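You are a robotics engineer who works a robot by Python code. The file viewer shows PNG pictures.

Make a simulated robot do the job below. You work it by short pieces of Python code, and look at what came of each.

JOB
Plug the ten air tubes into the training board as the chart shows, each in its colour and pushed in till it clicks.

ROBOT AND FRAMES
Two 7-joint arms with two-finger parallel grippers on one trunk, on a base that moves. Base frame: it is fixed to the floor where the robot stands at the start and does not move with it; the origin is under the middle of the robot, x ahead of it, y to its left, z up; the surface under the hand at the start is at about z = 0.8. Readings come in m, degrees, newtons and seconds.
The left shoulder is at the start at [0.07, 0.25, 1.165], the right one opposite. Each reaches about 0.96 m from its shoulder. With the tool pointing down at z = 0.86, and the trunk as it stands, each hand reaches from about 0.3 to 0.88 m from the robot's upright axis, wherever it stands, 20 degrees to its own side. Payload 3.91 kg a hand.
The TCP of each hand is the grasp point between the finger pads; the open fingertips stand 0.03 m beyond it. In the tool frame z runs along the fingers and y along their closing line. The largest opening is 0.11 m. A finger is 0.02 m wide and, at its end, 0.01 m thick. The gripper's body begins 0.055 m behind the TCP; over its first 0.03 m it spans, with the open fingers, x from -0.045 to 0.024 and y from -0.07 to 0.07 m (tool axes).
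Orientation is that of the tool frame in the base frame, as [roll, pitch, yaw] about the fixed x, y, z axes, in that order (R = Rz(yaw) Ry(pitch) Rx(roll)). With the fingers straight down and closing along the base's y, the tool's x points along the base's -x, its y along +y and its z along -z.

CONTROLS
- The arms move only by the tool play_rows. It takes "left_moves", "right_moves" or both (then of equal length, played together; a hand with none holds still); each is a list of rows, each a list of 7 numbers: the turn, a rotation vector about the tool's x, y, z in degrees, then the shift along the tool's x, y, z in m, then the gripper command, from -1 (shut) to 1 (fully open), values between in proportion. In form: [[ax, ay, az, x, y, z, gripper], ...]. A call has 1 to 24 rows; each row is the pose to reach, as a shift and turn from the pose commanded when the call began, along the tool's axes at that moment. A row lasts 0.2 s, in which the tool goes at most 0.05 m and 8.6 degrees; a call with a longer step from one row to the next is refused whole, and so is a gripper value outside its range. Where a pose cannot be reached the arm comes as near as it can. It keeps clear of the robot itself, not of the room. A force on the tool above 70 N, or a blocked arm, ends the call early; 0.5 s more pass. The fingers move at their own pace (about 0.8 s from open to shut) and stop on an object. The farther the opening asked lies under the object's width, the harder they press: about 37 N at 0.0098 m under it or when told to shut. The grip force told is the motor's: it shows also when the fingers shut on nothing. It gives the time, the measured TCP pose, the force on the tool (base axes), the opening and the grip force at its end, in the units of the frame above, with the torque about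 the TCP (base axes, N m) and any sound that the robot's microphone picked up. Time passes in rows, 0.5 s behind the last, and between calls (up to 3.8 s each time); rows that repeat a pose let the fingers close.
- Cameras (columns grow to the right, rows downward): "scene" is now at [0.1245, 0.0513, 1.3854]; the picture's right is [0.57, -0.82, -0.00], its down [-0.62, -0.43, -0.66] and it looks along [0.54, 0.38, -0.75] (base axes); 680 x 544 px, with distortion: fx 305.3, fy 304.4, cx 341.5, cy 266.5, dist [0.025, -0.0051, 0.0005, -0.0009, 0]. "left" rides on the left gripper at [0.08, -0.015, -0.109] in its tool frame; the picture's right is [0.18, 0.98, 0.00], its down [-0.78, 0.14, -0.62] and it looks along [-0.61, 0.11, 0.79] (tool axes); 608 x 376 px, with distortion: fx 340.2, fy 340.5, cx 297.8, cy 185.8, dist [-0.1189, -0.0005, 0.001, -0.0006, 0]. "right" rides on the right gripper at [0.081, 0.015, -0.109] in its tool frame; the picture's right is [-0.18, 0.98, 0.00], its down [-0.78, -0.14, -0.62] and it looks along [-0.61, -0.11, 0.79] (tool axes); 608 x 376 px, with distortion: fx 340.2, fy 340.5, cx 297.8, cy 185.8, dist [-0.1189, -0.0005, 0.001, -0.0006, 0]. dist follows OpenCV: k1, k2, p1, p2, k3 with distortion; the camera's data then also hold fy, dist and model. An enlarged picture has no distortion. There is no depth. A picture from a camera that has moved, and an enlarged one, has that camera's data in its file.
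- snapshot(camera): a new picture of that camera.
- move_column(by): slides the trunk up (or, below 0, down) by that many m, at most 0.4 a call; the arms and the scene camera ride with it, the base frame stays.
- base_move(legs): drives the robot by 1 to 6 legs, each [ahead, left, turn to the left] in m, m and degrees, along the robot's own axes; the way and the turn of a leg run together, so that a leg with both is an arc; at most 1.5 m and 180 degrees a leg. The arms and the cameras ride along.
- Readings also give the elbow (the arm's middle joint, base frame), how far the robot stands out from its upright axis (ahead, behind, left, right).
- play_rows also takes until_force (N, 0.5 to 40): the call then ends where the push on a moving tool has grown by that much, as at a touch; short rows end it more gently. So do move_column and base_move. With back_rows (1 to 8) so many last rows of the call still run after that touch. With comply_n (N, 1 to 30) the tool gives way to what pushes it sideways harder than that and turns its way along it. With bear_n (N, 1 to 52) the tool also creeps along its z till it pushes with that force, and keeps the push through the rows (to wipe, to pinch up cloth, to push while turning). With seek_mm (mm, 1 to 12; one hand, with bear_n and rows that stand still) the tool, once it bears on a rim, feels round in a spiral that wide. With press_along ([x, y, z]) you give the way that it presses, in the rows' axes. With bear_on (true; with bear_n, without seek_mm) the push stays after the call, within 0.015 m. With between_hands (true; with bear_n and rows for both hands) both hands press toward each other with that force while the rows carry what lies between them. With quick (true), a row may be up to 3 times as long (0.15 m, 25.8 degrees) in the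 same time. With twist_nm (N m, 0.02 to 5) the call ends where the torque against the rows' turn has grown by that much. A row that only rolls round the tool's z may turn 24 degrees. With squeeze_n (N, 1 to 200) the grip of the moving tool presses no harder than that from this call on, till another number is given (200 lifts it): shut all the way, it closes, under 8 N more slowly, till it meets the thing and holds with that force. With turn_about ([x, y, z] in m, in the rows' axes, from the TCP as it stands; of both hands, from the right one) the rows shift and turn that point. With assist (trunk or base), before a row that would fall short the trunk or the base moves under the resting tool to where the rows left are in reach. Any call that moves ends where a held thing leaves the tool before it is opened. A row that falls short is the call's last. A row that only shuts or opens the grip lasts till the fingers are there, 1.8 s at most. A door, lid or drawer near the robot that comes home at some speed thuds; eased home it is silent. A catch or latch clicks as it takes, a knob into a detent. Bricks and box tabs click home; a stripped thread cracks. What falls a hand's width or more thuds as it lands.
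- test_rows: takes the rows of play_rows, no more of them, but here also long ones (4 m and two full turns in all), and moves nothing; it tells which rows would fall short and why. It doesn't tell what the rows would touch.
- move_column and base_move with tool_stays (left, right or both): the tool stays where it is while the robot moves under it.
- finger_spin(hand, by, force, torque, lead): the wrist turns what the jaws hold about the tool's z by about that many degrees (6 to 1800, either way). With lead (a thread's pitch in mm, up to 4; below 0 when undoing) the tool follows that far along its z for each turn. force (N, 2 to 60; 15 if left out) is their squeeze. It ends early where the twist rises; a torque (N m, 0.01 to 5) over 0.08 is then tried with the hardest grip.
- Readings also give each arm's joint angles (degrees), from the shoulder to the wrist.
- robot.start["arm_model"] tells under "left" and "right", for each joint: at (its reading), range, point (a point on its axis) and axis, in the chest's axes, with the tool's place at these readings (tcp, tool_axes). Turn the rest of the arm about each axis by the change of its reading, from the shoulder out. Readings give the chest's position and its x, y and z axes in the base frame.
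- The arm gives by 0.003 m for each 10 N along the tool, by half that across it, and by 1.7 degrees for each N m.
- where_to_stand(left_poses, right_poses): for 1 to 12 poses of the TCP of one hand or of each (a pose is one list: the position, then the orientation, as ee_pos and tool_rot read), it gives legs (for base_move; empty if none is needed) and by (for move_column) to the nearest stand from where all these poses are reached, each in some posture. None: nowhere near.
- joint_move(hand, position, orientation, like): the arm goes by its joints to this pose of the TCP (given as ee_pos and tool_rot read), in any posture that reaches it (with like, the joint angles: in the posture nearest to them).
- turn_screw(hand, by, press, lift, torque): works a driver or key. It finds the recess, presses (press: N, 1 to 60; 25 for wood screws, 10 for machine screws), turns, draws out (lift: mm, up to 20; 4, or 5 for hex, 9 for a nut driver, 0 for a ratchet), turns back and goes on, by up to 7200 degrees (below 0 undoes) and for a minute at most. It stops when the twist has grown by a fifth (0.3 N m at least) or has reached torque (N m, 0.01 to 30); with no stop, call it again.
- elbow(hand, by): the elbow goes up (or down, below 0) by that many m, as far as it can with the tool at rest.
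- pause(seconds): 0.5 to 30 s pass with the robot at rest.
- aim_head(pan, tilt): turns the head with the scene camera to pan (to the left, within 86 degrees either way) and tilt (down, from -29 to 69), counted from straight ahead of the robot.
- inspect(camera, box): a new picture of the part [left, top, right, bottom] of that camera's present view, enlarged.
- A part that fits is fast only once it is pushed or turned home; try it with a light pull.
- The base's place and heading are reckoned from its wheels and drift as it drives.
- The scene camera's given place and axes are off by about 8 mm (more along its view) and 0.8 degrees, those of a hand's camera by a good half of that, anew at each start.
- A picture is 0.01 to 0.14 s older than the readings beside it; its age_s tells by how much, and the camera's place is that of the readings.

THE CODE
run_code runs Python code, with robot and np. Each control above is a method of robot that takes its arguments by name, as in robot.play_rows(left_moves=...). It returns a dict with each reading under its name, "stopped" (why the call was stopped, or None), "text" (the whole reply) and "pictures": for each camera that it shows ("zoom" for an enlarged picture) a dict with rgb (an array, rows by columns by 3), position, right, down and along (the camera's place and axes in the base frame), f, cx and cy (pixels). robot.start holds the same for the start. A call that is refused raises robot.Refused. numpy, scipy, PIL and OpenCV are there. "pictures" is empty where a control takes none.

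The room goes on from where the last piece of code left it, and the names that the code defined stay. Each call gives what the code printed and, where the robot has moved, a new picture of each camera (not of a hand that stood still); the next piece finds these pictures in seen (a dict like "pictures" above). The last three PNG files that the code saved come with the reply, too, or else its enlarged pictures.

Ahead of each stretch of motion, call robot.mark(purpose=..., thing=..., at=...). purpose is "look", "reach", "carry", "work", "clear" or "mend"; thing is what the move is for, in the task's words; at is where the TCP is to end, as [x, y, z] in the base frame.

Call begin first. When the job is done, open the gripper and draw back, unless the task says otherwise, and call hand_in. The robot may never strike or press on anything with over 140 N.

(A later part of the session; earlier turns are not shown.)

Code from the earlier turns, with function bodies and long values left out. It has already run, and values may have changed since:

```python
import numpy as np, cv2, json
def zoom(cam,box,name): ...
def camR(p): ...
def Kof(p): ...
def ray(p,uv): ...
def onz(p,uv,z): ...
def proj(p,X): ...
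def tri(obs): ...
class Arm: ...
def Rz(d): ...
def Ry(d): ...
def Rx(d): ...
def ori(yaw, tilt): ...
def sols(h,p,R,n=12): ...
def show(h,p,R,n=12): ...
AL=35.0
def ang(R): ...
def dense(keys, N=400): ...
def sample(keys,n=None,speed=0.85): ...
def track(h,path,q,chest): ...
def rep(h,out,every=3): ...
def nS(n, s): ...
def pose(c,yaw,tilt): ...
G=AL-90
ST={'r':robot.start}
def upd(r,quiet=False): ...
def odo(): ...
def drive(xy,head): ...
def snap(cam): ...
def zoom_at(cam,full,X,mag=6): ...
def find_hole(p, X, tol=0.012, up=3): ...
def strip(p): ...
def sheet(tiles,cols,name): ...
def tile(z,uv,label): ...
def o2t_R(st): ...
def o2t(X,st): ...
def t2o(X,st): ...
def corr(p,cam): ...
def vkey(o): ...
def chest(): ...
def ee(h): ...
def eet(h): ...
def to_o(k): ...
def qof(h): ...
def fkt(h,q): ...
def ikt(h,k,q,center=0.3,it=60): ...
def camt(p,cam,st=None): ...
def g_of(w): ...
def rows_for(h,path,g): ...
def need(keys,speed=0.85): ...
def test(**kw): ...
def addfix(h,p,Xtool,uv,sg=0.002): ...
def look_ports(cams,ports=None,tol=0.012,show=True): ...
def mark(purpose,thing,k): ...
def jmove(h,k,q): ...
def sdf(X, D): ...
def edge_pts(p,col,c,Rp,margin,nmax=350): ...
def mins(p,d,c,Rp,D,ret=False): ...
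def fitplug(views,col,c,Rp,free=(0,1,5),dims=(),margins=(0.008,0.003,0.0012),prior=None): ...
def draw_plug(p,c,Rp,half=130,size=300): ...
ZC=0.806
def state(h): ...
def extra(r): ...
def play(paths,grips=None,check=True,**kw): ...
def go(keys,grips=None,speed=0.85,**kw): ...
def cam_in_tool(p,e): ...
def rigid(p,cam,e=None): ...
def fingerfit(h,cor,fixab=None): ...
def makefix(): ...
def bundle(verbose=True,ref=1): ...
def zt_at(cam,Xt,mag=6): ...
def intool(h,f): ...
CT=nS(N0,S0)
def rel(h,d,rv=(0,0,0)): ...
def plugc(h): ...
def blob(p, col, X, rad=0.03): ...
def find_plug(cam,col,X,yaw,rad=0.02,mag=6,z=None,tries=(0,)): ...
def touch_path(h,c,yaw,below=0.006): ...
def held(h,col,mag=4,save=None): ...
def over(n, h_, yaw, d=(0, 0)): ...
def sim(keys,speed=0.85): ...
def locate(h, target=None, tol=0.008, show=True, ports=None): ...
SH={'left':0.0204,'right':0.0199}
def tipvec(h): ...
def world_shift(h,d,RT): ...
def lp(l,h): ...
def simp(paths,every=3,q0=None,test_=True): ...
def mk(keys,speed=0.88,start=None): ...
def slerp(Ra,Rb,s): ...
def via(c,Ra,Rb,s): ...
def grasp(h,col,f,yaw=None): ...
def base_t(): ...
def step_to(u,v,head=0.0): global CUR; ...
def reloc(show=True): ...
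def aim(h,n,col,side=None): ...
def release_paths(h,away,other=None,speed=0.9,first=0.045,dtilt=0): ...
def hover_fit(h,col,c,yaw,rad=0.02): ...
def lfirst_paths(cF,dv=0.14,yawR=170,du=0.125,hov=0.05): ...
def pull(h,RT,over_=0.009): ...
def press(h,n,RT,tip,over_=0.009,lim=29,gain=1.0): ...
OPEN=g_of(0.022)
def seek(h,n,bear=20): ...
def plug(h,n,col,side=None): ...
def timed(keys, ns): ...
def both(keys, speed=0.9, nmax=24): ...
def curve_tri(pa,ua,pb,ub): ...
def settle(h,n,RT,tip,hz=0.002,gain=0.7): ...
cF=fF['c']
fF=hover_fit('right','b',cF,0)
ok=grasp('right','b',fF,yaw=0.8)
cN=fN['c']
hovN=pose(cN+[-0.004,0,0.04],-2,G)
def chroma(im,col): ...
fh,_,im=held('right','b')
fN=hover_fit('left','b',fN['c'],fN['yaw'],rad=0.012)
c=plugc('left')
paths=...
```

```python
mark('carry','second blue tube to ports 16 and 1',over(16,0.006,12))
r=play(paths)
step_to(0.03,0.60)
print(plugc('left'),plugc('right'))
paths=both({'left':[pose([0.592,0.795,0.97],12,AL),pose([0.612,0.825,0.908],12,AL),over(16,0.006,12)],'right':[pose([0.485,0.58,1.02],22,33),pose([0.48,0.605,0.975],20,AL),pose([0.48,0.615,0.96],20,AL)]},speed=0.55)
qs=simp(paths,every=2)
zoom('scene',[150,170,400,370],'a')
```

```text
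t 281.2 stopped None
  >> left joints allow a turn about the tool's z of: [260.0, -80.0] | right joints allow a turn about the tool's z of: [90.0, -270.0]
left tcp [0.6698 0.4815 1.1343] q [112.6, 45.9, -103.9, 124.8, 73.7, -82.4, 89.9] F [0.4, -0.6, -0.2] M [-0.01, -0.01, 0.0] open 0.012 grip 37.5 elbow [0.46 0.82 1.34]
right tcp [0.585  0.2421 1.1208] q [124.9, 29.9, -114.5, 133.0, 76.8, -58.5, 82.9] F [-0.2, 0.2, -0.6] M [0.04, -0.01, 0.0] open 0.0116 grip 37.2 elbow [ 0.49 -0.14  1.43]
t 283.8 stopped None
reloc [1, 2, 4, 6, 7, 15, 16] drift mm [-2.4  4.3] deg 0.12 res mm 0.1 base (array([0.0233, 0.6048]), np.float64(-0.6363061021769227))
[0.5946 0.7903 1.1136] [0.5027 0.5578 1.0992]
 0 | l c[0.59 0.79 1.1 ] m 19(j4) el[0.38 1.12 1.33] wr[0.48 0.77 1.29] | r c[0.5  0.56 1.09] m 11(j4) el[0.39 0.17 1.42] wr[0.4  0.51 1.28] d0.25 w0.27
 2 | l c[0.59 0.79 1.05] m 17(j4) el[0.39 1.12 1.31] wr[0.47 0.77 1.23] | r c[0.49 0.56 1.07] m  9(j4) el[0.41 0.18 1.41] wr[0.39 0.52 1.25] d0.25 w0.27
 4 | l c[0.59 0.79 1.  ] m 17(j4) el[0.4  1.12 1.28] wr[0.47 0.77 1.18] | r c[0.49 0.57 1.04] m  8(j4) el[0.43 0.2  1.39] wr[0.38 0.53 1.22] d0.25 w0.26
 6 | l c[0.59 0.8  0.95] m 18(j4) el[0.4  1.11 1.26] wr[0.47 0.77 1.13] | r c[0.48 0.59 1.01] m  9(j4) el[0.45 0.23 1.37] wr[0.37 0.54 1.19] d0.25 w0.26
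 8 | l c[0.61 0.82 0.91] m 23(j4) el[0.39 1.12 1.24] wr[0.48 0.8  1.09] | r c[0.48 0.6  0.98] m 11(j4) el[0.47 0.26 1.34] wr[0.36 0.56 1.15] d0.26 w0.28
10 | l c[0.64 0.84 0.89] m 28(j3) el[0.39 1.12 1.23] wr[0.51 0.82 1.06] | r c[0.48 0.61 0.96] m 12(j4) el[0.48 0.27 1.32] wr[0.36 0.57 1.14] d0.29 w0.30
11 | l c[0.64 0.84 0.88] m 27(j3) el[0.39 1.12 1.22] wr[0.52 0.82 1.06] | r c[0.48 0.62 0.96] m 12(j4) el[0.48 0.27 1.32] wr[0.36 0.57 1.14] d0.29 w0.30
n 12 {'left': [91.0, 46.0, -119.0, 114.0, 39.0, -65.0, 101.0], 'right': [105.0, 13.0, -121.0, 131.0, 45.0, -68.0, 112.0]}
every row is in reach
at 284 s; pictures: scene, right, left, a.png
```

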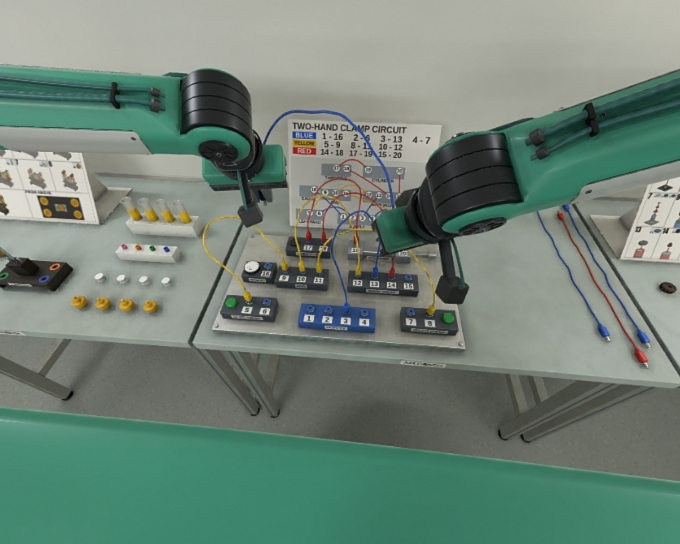

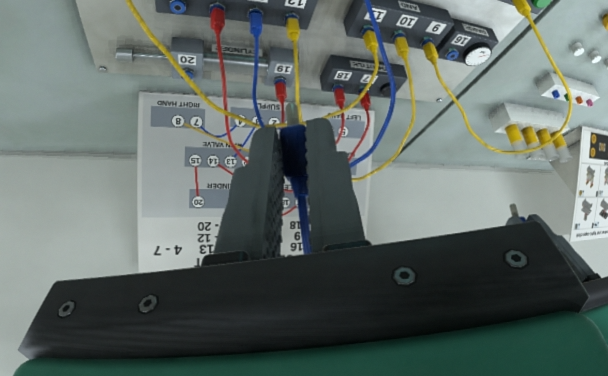

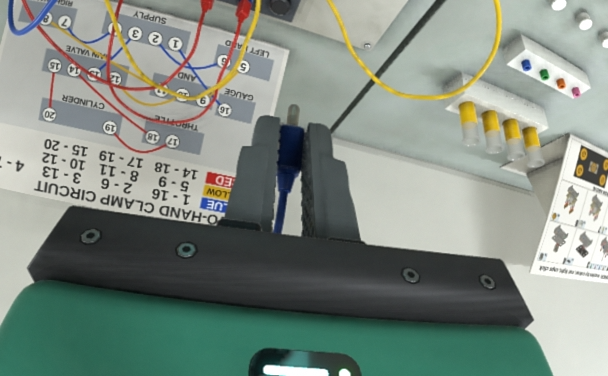

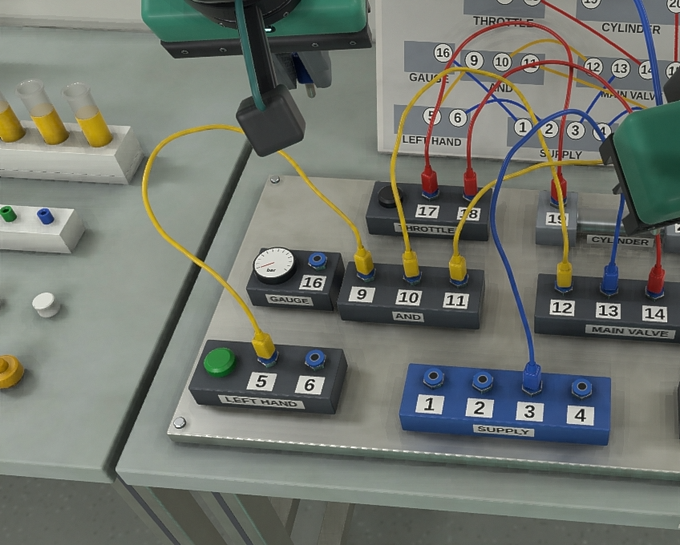

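```python
paths=both({'left':[pose([0.592,0.80,0.97],12,AL),pose([0.610,0.834,0.908],12,AL),over(16,0.006,12)],'right':[pose([0.485,0.58,1.02],22,33),pose([0.48,0.605,0.975],20,AL),pose([0.48,0.615,0.96],20,AL)]},speed=0.55)
r=play(paths)
ok=plug('left',16,'b','right');print(ok)
zoom('scene',[150,170,400,370],'c')
```

```text
t 286.7 stopped None
  >> left joints allow a turn about the tool's z of: [290.0, -160.0] | right joints allow a turn about the tool's z of: [160.0, -130.0]
left tcp [0.6234 0.8394 0.9022] q [90.7, 46.3, -118.6, 114.9, 38.9, -65.7, 100.8] F [-0.6, 1.0, -0.6] M [0.04, -0.01, 0.0] open 0.012 grip 37.0 elbow [0.39 1.13 1.22]
right tcp [0.4616 0.6063 0.9791] q [105.3, 13.6, -121.0, 132.0, 45.0, -68.8, 112.5] F [-0.4, -0.3, 0.5] M [0.01, -0.01, 0.02] open 0.0116 grip 37.2 elbow [0.47 0.27 1.32]
left held s 0.0191 y 0.0001 med 0.096 [351]
left ports [16] dp [1.9 0.5 0.2] drot [ 0. -0.  0.] res 0.0
tip - port [ 0.2 -1.2  7.1] axis [ 0.0009 -0.0042 -1.    ]
t 291.8 stopped stopped in row 3 (left hand): it sank and bears again, or is held from two sides; the commanded pose is now the measured one
  >> left joints allow a turn about the tool's z of: [290.0, -160.0] | the left tool went since the first touch: [-0.0013, -0.0008, -0.0071] | heard: snap | stopped in row 3 (left hand): it sank and bears again, or is held from two sides; the commanded pose is now the measured one
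left tcp [0.6228 0.8404 0.8817] q [86.9, 45.5, -118.3, 113.9, 32.6, -67.1, 104.3] F [-2.8, -0.9, 3.4] M [-0.02, 0.13, 0.02] open 0.012 grip 36.7 elbow [0.39 1.12 1.2 ]
left ports [] dp [0. 0. 0.] drot [0. 0. 0.] res None
tip - port [ -0.4   0.3 -12.6] [ 0.0456  0.0118 -0.9989]
t 292.4 stopped None
  >> left joints allow a turn about the tool's z of: [290.0, -160.0]
left tcp [0.623  0.8404 0.8818] q [86.9, 45.5, -118.3, 114.0, 33.0, -67.1, 104.1] F [-2.2, -0.9, -5.0] M [-0.09, 0.21, 0.01] open 0.012 grip 37.0 elbow [0.39 1.12 1.2 ]
pull: Fz -5.0 rose 0.0001
True
at 292 s; pictures: scene, right, left, a.png, c.png
```

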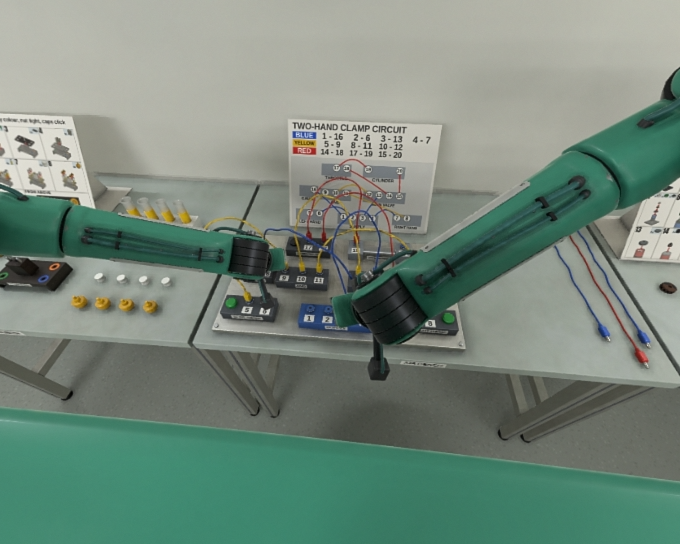

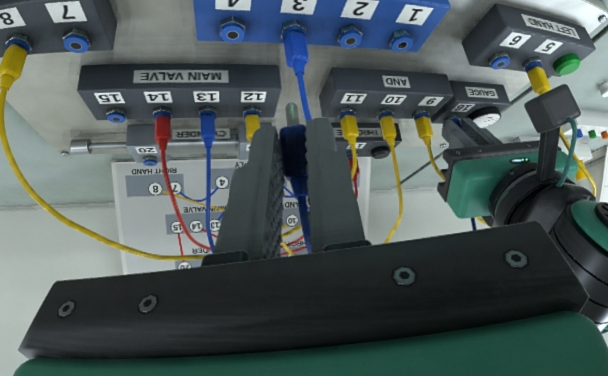

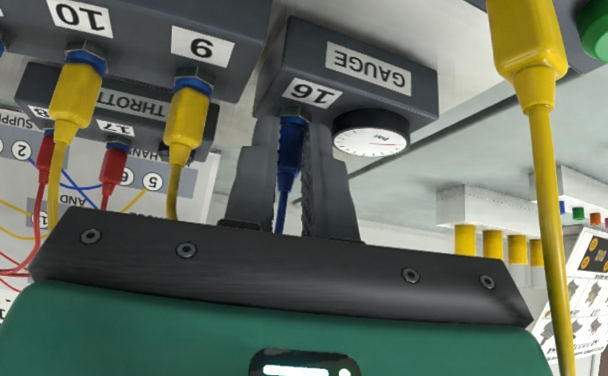

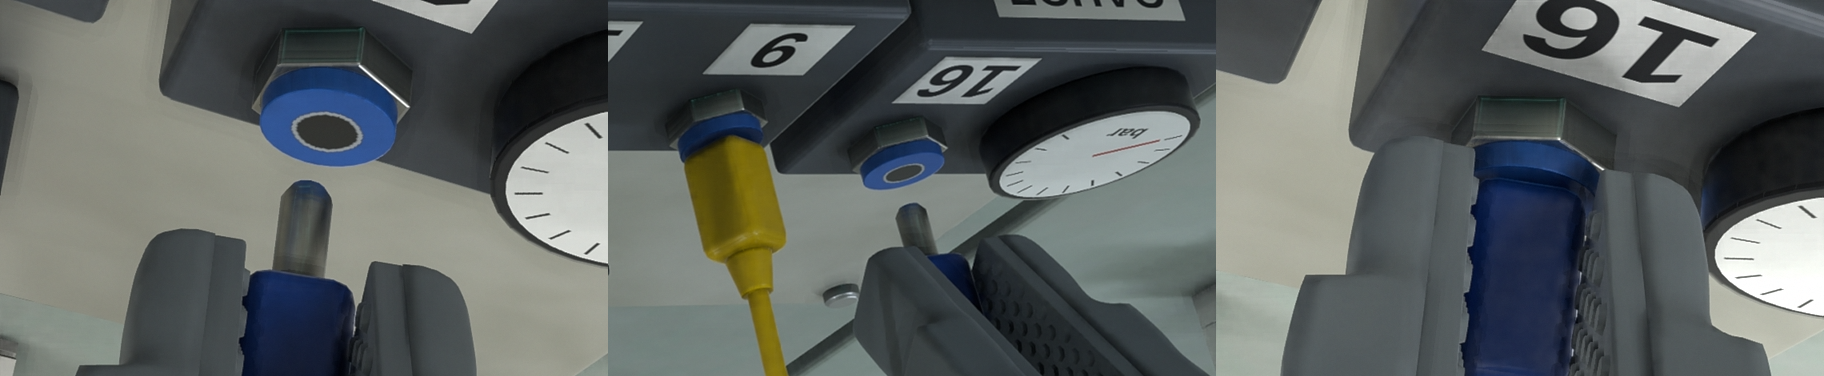

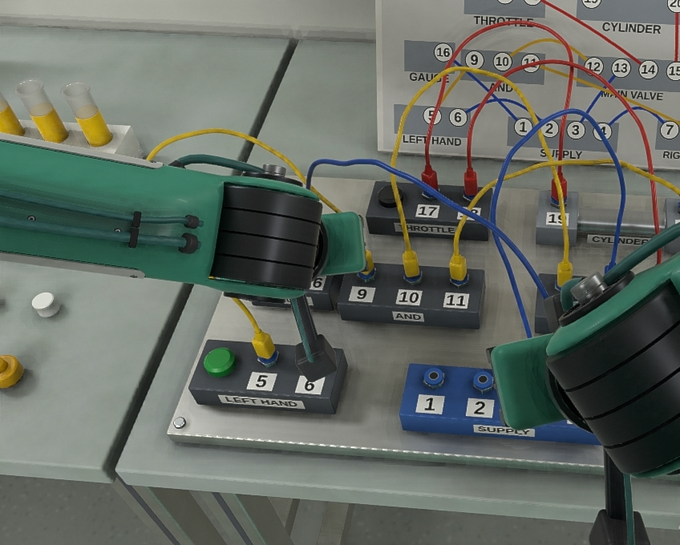

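```python
paths,gr=release_paths('left',[pose([0.598,0.84,0.96],10,30),pose([0.572,0.86,1.04],6,20),pose([0.55,0.87,1.11],2,10)],speed=0.7)
k0=eet('right');pr=sample([k0,pose([0.495,0.69,0.925],13,AL),over(1,0.006,10)],9)
nl=len(paths['left']);paths['right']=[k0]*4+pr;paths['left']+=[paths['left'][-1]]*(13-nl)
qs=simp(paths,every=2)
mark('carry','second end of the blue tube to port 1',over(1,0.006,10))
r=play(paths,gr)
ok=plug('right',1,'b');print(ok)
zoom('scene',[150,170,400,370],'c')
```

```text
0 | l c[0.64 0.84 0.86] m 28(j3) el[0.4  1.12 1.2 ] wr[0.51 0.81 1.03] | r c[0.48 0.61 0.96] m 12(j4) el[0.47 0.27 1.32] wr[0.36 0.57 1.14] d0.30 w0.31
 2 | l c[0.61 0.84 0.89] m 23(j4) el[0.39 1.13 1.22] wr[0.48 0.81 1.06] | r c[0.48 0.61 0.96] m 12(j4) el[0.47 0.27 1.32] wr[0.36 0.57 1.14] d0.27 w0.28
 4 | l c[0.6  0.84 0.95] m 20(j4) el[0.37 1.15 1.25] wr[0.48 0.82 1.13] | r c[0.48 0.62 0.96] m 13(j4) el[0.48 0.28 1.32] wr[0.36 0.58 1.13] d0.25 w0.27
 6 | l c[0.59 0.85 1.  ] m 19(j4) el[0.34 1.17 1.28] wr[0.49 0.84 1.2 ] | r c[0.48 0.66 0.95] m 19(j4) el[0.49 0.33 1.3 ] wr[0.36 0.62 1.12] d0.22 w0.26
 8 | l c[0.57 0.86 1.05] m 20(j4) el[0.32 1.18 1.3 ] wr[0.5  0.86 1.26] | r c[0.49 0.69 0.93] m 23(j2) el[0.49 0.36 1.28] wr[0.37 0.66 1.1 ] d0.23 w0.28
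10 | l c[0.55 0.87 1.1 ] m 23(j4) el[0.31 1.18 1.32] wr[0.51 0.87 1.31] | r c[0.51 0.71 0.9 ] m 20(j2) el[0.49 0.38 1.26] wr[0.39 0.68 1.07] d0.26 w0.32
12 | l c[0.55 0.87 1.11] m 23(j4) el[0.31 1.18 1.32] wr[0.51 0.87 1.32] | r c[0.52 0.71 0.88] m 19(j2) el[0.49 0.39 1.25] wr[0.4  0.69 1.06] d0.28 w0.34
n 13 {'left': [116.0, 58.0, -105.0, 120.0, 96.0, -85.0, 63.0], 'right': [94.0, -3.0, -121.0, 108.0, 47.0, -71.0, 117.0]}
every row is in reach
t 295.6 stopped None
  >> left joints allow a turn about the tool's z of: [230.0, -110.0] | right joints allow a turn about the tool's z of: [130.0, -100.0]
left tcp [0.5373 0.8693 1.1377] q [115.8, 58.7, -104.9, 121.5, 95.4, -85.0, 63.9] F [-0.2, 0.0, -0.3] M [-0.01, -0.05, -0.02] open 0.0219 grip 0.1 elbow [0.31 1.19 1.32]
right tcp [0.5048 0.7116 0.9022] q [94.2, -3.1, -120.8, 108.6, 46.9, -71.1, 117.3] F [-0.1, 0.2, -0.1] M [0.01, -0.01, -0.01] open 0.0116 grip 37.5 elbow [0.49 0.39 1.25]
right held s 0.0208 y 0.0003 med 0.072 [359]
right ports [1, 2, 4, 6, 15, 20] dp [-0.3 -0.5 -0.9] drot [-0.1   0.13 -0.6 ] res 0.8
tip - port [-0.5 -0.1  4.2] axis [-0.0027  0.0011 -1.    ]
t 300.9 stopped stopped in row 3 (right hand): it sank and bears again, or is held from two sides; the commanded pose is now the measured one
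  >> right joints allow a turn about the tool's z of: [130.0, -90.0] | the right tool went since the first touch: [-0.0016, -0.0005, -0.007] | heard: snap | stopped in row 3 (right hand): it sank and bears again, or is held from two sides; the commanded pose is now the measured one
right tcp [0.5046 0.7111 0.8822] q [91.5, -3.9, -122.6, 107.9, 41.5, -73.0, 119.6] F [-0.2, -0.1, 4.3] M [-0.04, 0.08, -0.03] open 0.0116 grip 37.1 elbow [0.49 0.39 1.23]
right ports [2, 4, 6] dp [-1.4 -0.3 -0.3] drot [-0.13  0.01  0.06] res 0.2
tip - port [  0.6   0.1 -14. ] [ 0.0516  0.0059 -0.9987]
t 301.6 stopped None
  >> right joints allow a turn about the tool's z of: [130.0, -90.0]
right tcp [0.5039 0.7109 0.8828] q [91.6, -3.8, -122.3, 107.8, 42.3, -72.7, 119.0] F [-1.7, -1.6, -9.0] M [-0.09, 0.31, -0.01] open 0.0116 grip 36.8 elbow [0.49 0.39 1.23]
pull: Fz -9.0 rose 0.0006
True
at 302 s; pictures: scene, right, left, a.png, c.png
```

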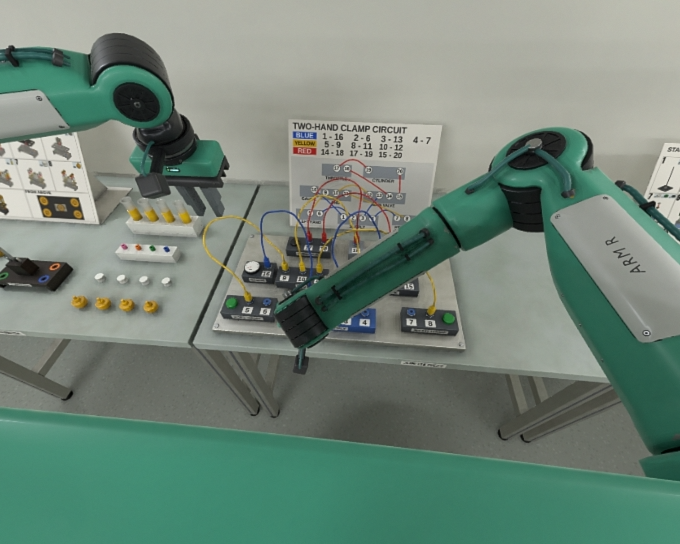

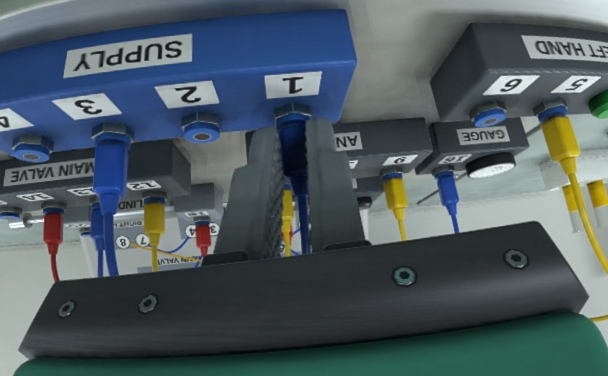

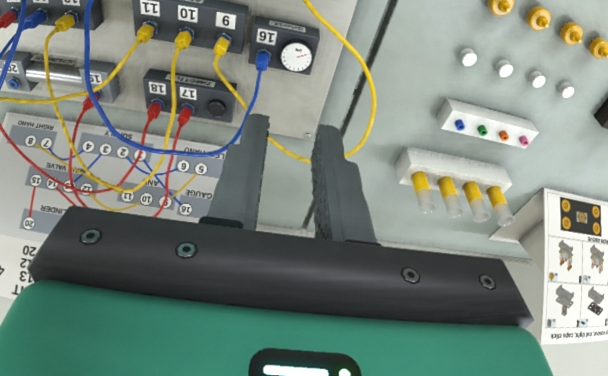

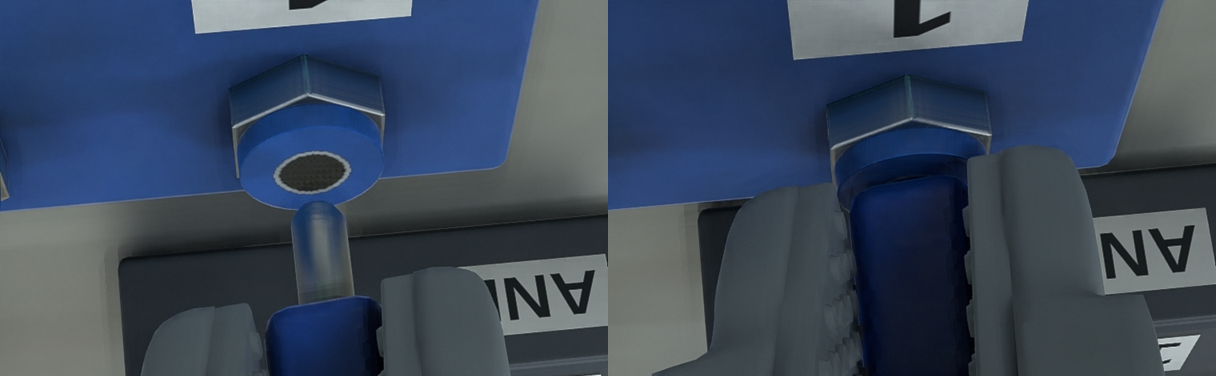

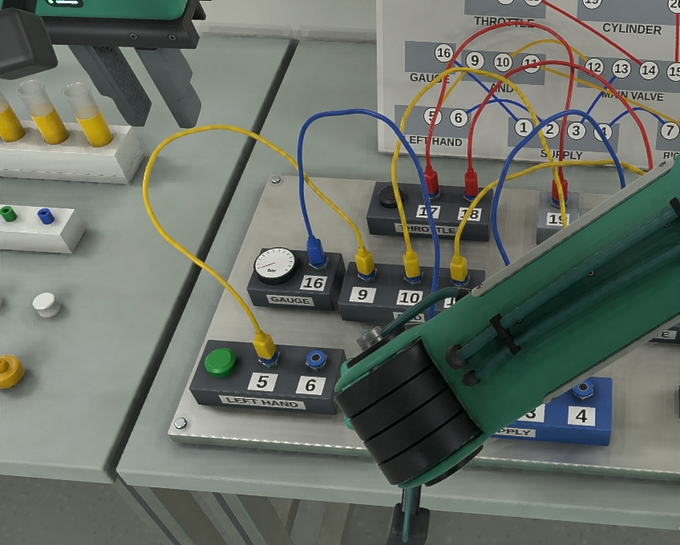

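```python
def pull(h,RT,over_=0.009):
    r=ST['r'];F=r[h+'_ft_force'][2];z0=eet(h)[0][2];up=(F+4.5)/2900.
    r=play({h:[world_shift(h,[0,0,up*s],RT) for s in (0.6,1,1)]},check=False)
    print('pull: Fz %.1f rose %.4f'%(r[h+'_ft_force'][2],eet(h)[0][2]-z0));return r[h+'_ft_force'][2]
def release_both(h,keys,speed=0.92,first=0.045,dtilt=0):
    F=ST['r'][h+'_ft_force'][2]
    k0=rel(h,nS(0,np.clip(-F/2900,0,0.003)));p,R=k0
    c=p+R@CT+R@nS(0.7*first,-0.7*first);R1=R@Ry(dtilt);k1=(c-R1@CT,R1)
    ks={o:[k1 if o==h else eet(o)]+list(v) for o,v in keys.items()}
    ps=both(ks,speed,nmax=23)
    return {o:[k0 if o==h else eet(o)]+v for o,v in ps.items()},{h:OPEN}
kl=eet('left')
paths,gr=release_both('right',{'right':[pose([0.475,0.63,0.97],25,26),pose([0.53,0.50,1.09],75,12),pose([0.77,0.46,1.11],155,-15)],'left':[kl,pose([0.52,0.81,1.11],1,0),pose([0.46,0.68,1.11],0,-15)]})
qs=simp(paths,every=2)
```

```text
0 | r c[0.52 0.71 0.86] m 19(j2) el[0.49 0.39 1.23] wr[0.39 0.69 1.03] | l c[0.55 0.87 1.11] m 23(j4) el[0.31 1.18 1.32] wr[0.51 0.87 1.32] d0.30 w0.36
 2 | r c[0.48 0.7  0.91] m 21(j2) el[0.49 0.38 1.26] wr[0.36 0.67 1.08] | l c[0.55 0.87 1.11] m 23(j4) el[0.31 1.18 1.32] wr[0.51 0.87 1.32] d0.27 w0.35
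 4 | r c[0.48 0.64 0.96] m 17(j4) el[0.48 0.28 1.33] wr[0.38 0.6  1.16] | l c[0.55 0.87 1.11] m 23(j4) el[0.31 1.18 1.32] wr[0.51 0.87 1.32] d0.29 w0.34
 6 | r c[0.48 0.58 1.01] m 15(j4) el[0.44 0.2  1.37] wr[0.42 0.54 1.21] | l c[0.55 0.86 1.11] m 23(j4) el[0.31 1.18 1.33] wr[0.51 0.86 1.33] d0.30 w0.36
 8 | r c[0.5  0.54 1.05] m 17(j4) el[0.4  0.15 1.39] wr[0.45 0.49 1.26] | l c[0.54 0.85 1.11] m 24(j4) el[0.33 1.17 1.33] wr[0.51 0.84 1.33] d0.31 w0.36
10 | r c[0.52 0.51 1.08] m 23(j4) el[0.38 0.12 1.38] wr[0.49 0.46 1.29] | l c[0.53 0.82 1.11] m 25(j4) el[0.34 1.15 1.34] wr[0.51 0.82 1.33] d0.31 w0.36
12 | r c[0.55 0.49 1.09] m 31(j4) el[0.39 0.12 1.37] wr[0.54 0.45 1.31] | l c[0.51 0.8  1.11] m 25(j4) el[0.36 1.13 1.34] wr[0.52 0.8  1.33] d0.31 w0.35
14 | r c[0.58 0.48 1.1 ] m 37(j3) el[0.4  0.13 1.37] wr[0.58 0.45 1.32] | l c[0.5  0.77 1.11] m 26(j4) el[0.38 1.12 1.35] wr[0.52 0.77 1.33] d0.30 w0.33
16 | r c[0.62 0.47 1.1 ] m 34(j6) el[0.42 0.16 1.37] wr[0.63 0.46 1.32] | l c[0.49 0.75 1.11] m 27(j4) el[0.39 1.1  1.35] wr[0.52 0.75 1.33] d0.31 w0.31
18 | r c[0.67 0.46 1.11] m 32(j6) el[0.43 0.18 1.36] wr[0.66 0.47 1.32] | l c[0.48 0.73 1.11] m 27(j6) el[0.41 1.08 1.35] wr[0.52 0.73 1.32] d0.32 w0.30
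20 | r c[0.72 0.46 1.11] m 32(j6) el[0.44 0.21 1.36] wr[0.69 0.48 1.32] | l c[0.47 0.7  1.11] m 28(j6) el[0.42 1.06 1.35] wr[0.51 0.7  1.32] d0.35 w0.29
22 | r c[0.76 0.46 1.11] m 34(j6) el[0.45 0.22 1.35] wr[0.72 0.48 1.32] | l c[0.46 0.68 1.11] m 28(j6) el[0.43 1.04 1.35] wr[0.51 0.68 1.32] d0.37 w0.29
23 | r c[0.77 0.46 1.11] m 35(j6) el[0.46 0.23 1.35] wr[0.72 0.48 1.32] | l c[0.46 0.68 1.11] m 28(j6) el[0.43 1.04 1.36] wr[0.51 0.68 1.32] d0.38 w0.29
n 24 {'right': [110.0, 20.0, -110.0, 72.0, 97.0, -80.0, -106.0], 'left': [111.0, 31.0, -100.0, 114.0, 122.0, -86.0, 79.0]}
every row is in reach
at 302 s; pictures: scene
```

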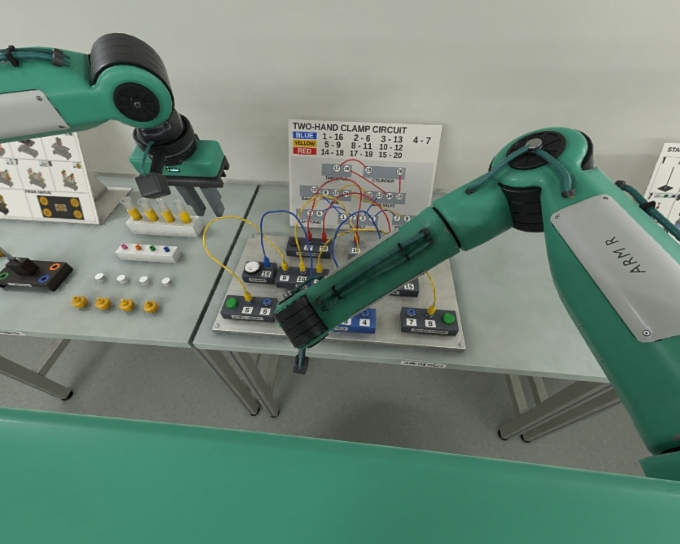

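```python
mark('clear','blue tube in ports 16 and 1',paths['right'][-1])
r=play(paths,gr)
mark('reach','near plug of the third blue tube',pose([0.548,0.04,ZC],0,G))
step_to(0.125,0.16)
fN,pN=find_plug('scene','b',[0.548,0.04],180,rad=0.02);fF,pF=find_plug('scene','b',[1.012,0.055],0,rad=0.025)
cN,cF=fN['c'],fF['c']
hovN=pose(cN+[0,0,0.028],fN['yaw']+180,G)
paths=both({'left':[pose(cN+[0,0.06,0.13],0,G+15),hovN]},speed=0.75)
qs=simp(paths);print(plugc('right'))
r=play(paths)
fN=hover_fit('left','b',cN,180,rad=0.012)
if fN['med']<0.27 and np.linalg.norm(fN['c']-cN)<0.006:
    print(grasp('left','b',fN))
paths=lfirst_paths(cF,dv=0.14,du=0.125);qs=simp(paths)
```

```text
t 307.0 stopped None
  >> left joints allow a turn about the tool's z of: [260.0, -130.0] | right joints allow a turn about the tool's z of: [280.0, -60.0]
right tcp [0.7637 0.4608 1.1413] q [110.5, 21.5, -109.5, 74.3, 96.3, -79.7, -105.1] F [-0.7, -0.9, -0.9] M [-0.02, 0.0, 0.02] open 0.022 grip 0.1 elbow [0.45 0.22 1.36]
left tcp [0.46   0.6761 1.1367] q [111.3, 31.0, -99.7, 114.5, 121.7, -86.4, 80.6] F [-0.8, -0.8, -0.3] M [0.03, -0.01, 0.0] open 0.0219 grip 0.1 elbow [0.43 1.04 1.35]
t 310.3 stopped None
reloc [2, 4, 6, 7, 15, 20] drift mm [-0.9 -3.2] deg -0.06 res mm 0.1 base (array([0.131 , 0.1482]), np.float64(-0.19418301224193085))
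scene b [0.5466 0.0354 0.806 ] yaw -177.3 med 0.221 [211]
scene b [1.0134 0.0501 0.806 ] yaw 2.6 med 0.166 [120]
 0 | l c[0.56 0.21 1.1 ] m 29(j6) el[0.54 0.57 1.35] wr[0.62 0.21 1.31]
 3 | l c[0.55 0.15 1.01] m 32(j6) el[0.58 0.5  1.28] wr[0.65 0.15 1.2 ]
 6 | l c[0.55 0.09 0.92] m 30(j6) el[0.6  0.43 1.2 ] wr[0.69 0.09 1.09]
 9 | l c[0.55 0.04 0.84] m 21(j2) el[0.58 0.36 1.12] wr[0.72 0.05 0.98]
10 | l c[0.55 0.04 0.83] m 19(j2) el[0.58 0.35 1.11] wr[0.72 0.04 0.96]
n 11 {'left': [73.0, -3.0, -107.0, 62.0, 133.0, -91.0, 61.0]}
every row is in reach
[0.8729 0.0106 1.1149]
t 313.6 stopped None
  >> left joints allow a turn about the tool's z of: [240.0, -120.0]
left tcp [0.5681 0.037  0.8523] q [71.9, -2.9, -106.2, 61.6, 131.3, -91.5, 61.9] F [0.5, -0.5, 0.2] M [-0.01, -0.02, 0.02] open 0.0219 grip 0.2 elbow [0.58 0.36 1.1 ]
left b [0.5454 0.0359 0.806 ] yaw -177.8 med 0.183 [579]
in tool: n -0.0463 y -0.0000 s 0.0226 axis tilt n -0.1 y 0.5 med 0.183 [579]
t 316.5 stopped stopped in row 11 (left hand): the force on the tool changed by as much as was asked; the commanded pose now lies on the row's line, as far along as the tool got
  >> left joints allow a turn about the tool's z of: [240.0, -120.0] | stopped in row 11 (left hand): the force on the tool changed by as much as was asked; the commanded pose now lies on the row's line, as far along as the tool got
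left tcp [0.5626 0.0354 0.8257] q [70.2, -4.4, -108.2, 58.7, 131.1, -91.0, 59.5] F [-0.2, 0.3, 0.0] M [-0.01, -0.03, 0.0] open 0.0219 grip 0.1 elbow [0.57 0.35 1.09]
left b [0.5442 0.0356 0.8064] yaw -178.3 med 0.116 [355]
in tool: n -0.0194 y 0.0009 s 0.0184 axis tilt n -0.2 y 0.5 med 0.116 [355]
t 317.2 stopped None
  >> left joints allow a turn about the tool's z of: [240.0, -120.0]
left tcp [0.5654 0.0371 0.8252] q [70.4, -4.3, -108.3, 58.9, 130.8, -90.8, 59.6] F [-0.6, -0.7, 0.4] M [-0.04, 0.0, -0.01] open 0.0117 grip 36.7 elbow [0.57 0.35 1.09]
left held s 0.0192 y -0.0003 med 0.149 [369]
True
 0 | l c[0.55 0.04 0.82] m 19(j2) el[0.58 0.35 1.11] wr[0.71 0.04 0.96] | r c[0.87 0.01 1.12] m 35(j6) el[ 0.56 -0.23  1.35] wr[0.82 0.03 1.33] d0.44 w0.38
 3 | l c[0.57 0.05 0.87] m 24(j2) el[0.6  0.39 1.18] wr[0.68 0.05 1.06] | r c[0.87 0.01 1.12] m 35(j6) el[ 0.56 -0.23  1.35] wr[0.82 0.03 1.33] d0.39 w0.31
 6 | l c[0.6  0.08 0.89] m 28(j2) el[0.6  0.41 1.24] wr[0.64 0.07 1.1 ] | r c[0.87 0.01 1.12] m 35(j6) el[ 0.56 -0.23  1.35] wr[0.82 0.03 1.33] d0.36 w0.29
 9 | l c[0.63 0.11 0.9 ] m 29(j3) el[0.6  0.45 1.28] wr[0.6  0.12 1.12] | r c[0.91 0.02 1.06] m 32(j3) el[ 0.57 -0.22  1.33] wr[0.81 0.05 1.25] d0.33 w0.26
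12 | l c[0.65 0.15 0.91] m 24(j3) el[0.58 0.51 1.3 ] wr[0.57 0.19 1.11] | r c[0.96 0.03 0.97] m 25(j3) el[ 0.59 -0.19  1.28] wr[0.81 0.07 1.13] d0.33 w0.27
15 | l c[0.67 0.18 0.92] m 22(j3) el[0.56 0.56 1.28] wr[0.56 0.24 1.09] | r c[1.   0.05 0.89] m 20(j3) el[ 0.6  -0.14  1.21] wr[0.83 0.08 1.02] d0.35 w0.32
17 | l c[0.67 0.18 0.92] m 22(j3) el[0.56 0.56 1.28] wr[0.56 0.24 1.09] | r c[1.01 0.05 0.86] m 19(j3) el[ 0.6  -0.13  1.18] wr[0.84 0.08 0.98] d0.37 w0.34
n 18 {'left': [100.0, 27.0, -125.0, 121.0, 39.0, -51.0, 89.0], 'right': [85.0, 5.0, -127.0, 53.0, 38.0, -45.0, -77.0]}
every row is in reach
at 317 s; pictures: scene, right, left, b.png, a.png
```

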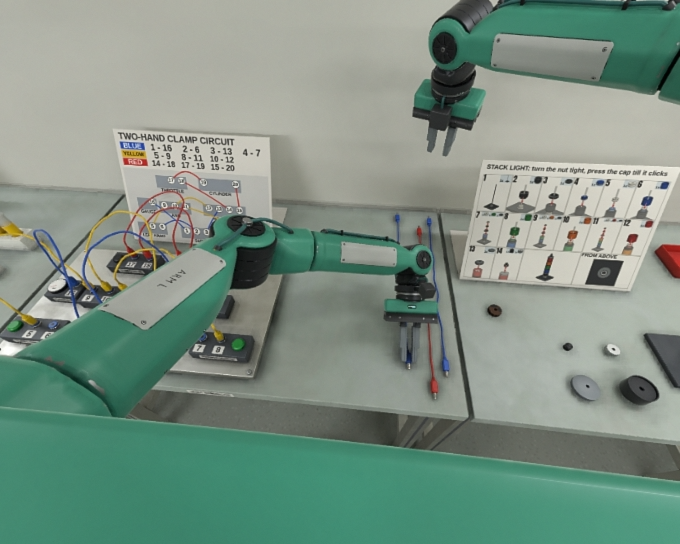

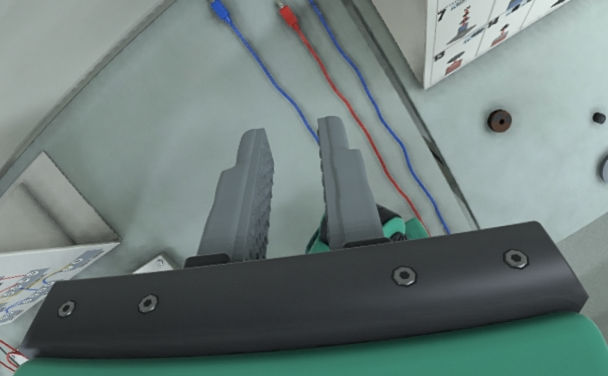

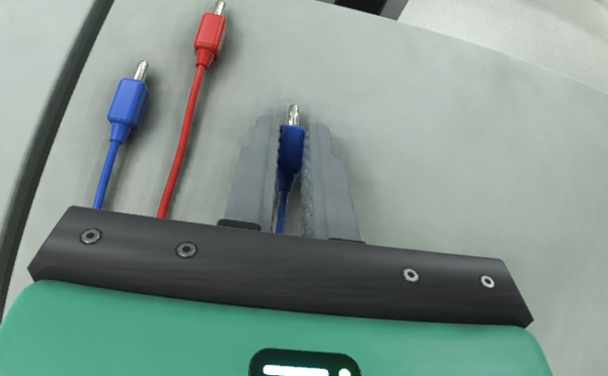

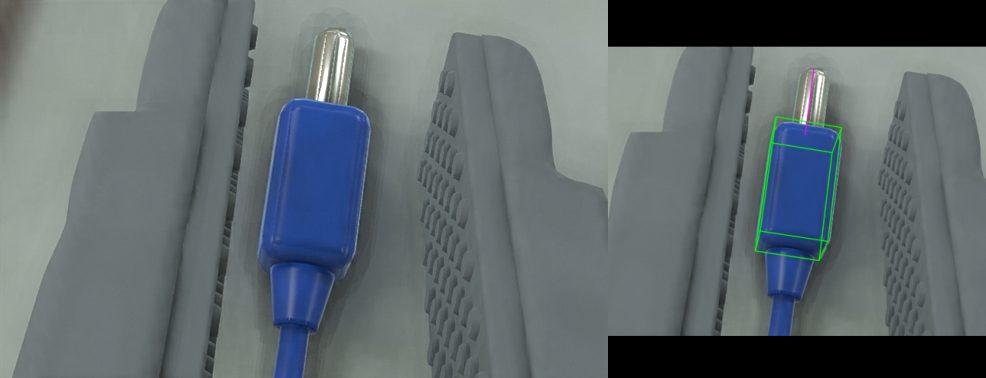

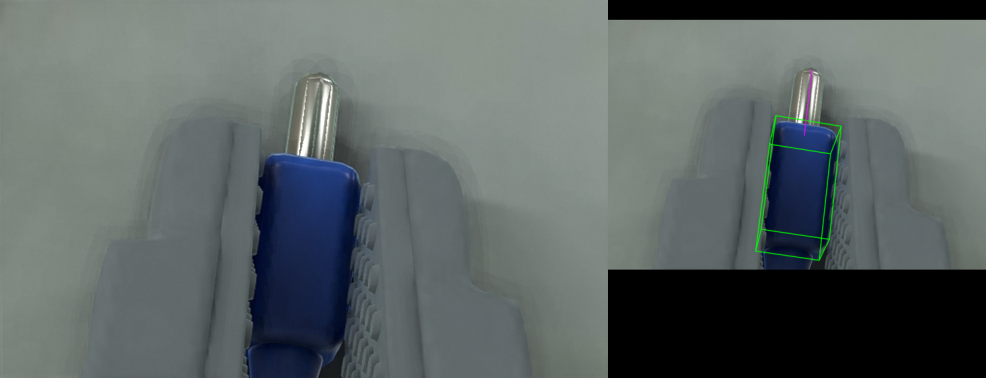

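```python
mark('reach','far plug of the third blue tube',pose(cF,175,G)); r=play(paths)
fF=hover_fit('right','b',cF,-8,rad=0.03)
print(fF)
```

```text
t 322.0 stopped None
  >> left joints allow a turn about the tool's z of: [290.0, -180.0] | right joints allow a turn about the tool's z of: [320.0, -100.0]
left tcp [0.6527 0.1872 0.9354] q [100.0, 26.3, -124.6, 122.0, 39.5, -51.8, 89.9] F [0.1, 0.2, -0.2] M [0.0, 0.01, 0.02] open 0.0117 grip 36.7 elbow [0.56 0.56 1.28]
right tcp [0.9929 0.0548 0.8743] q [83.5, 6.6, -123.2, 54.4, 35.8, -46.1, -78.4] F [0.1, 0.3, -0.1] M [0.0, -0.03, 0.01] open 0.022 grip 0.1 elbow [ 0.6  -0.13  1.18]
right b [1.0149 0.0508 0.806 ] yaw -7.2 med 0.215 [546]
in tool: n -0.0683 y -0.0000 s 0.0225 axis tilt n 0.1 y -2.7 med 0.215 [546]
{'c': array([1.0149, 0.0508, 0.806 ]), 'R': array([[ 0.9922,  0.1248,  0.    ],
       [-0.1248,  0.9922,  0.    ],
       [ 0.    ,  0.    ,  1.    ]]), 'D': {'hw': 0.006, 'hl': 0.011, 'r': 0.002, 'lc': 0.009, 'r1': 0.0044, 'r2': 0.003, 'rt': 0.0019, 'ls': 0.014}, 'n': [546], 'med': 0.21541324234818593, 'yaw': -7.167865410548589}
at 322 s; pictures: scene, right, left, b.png
```

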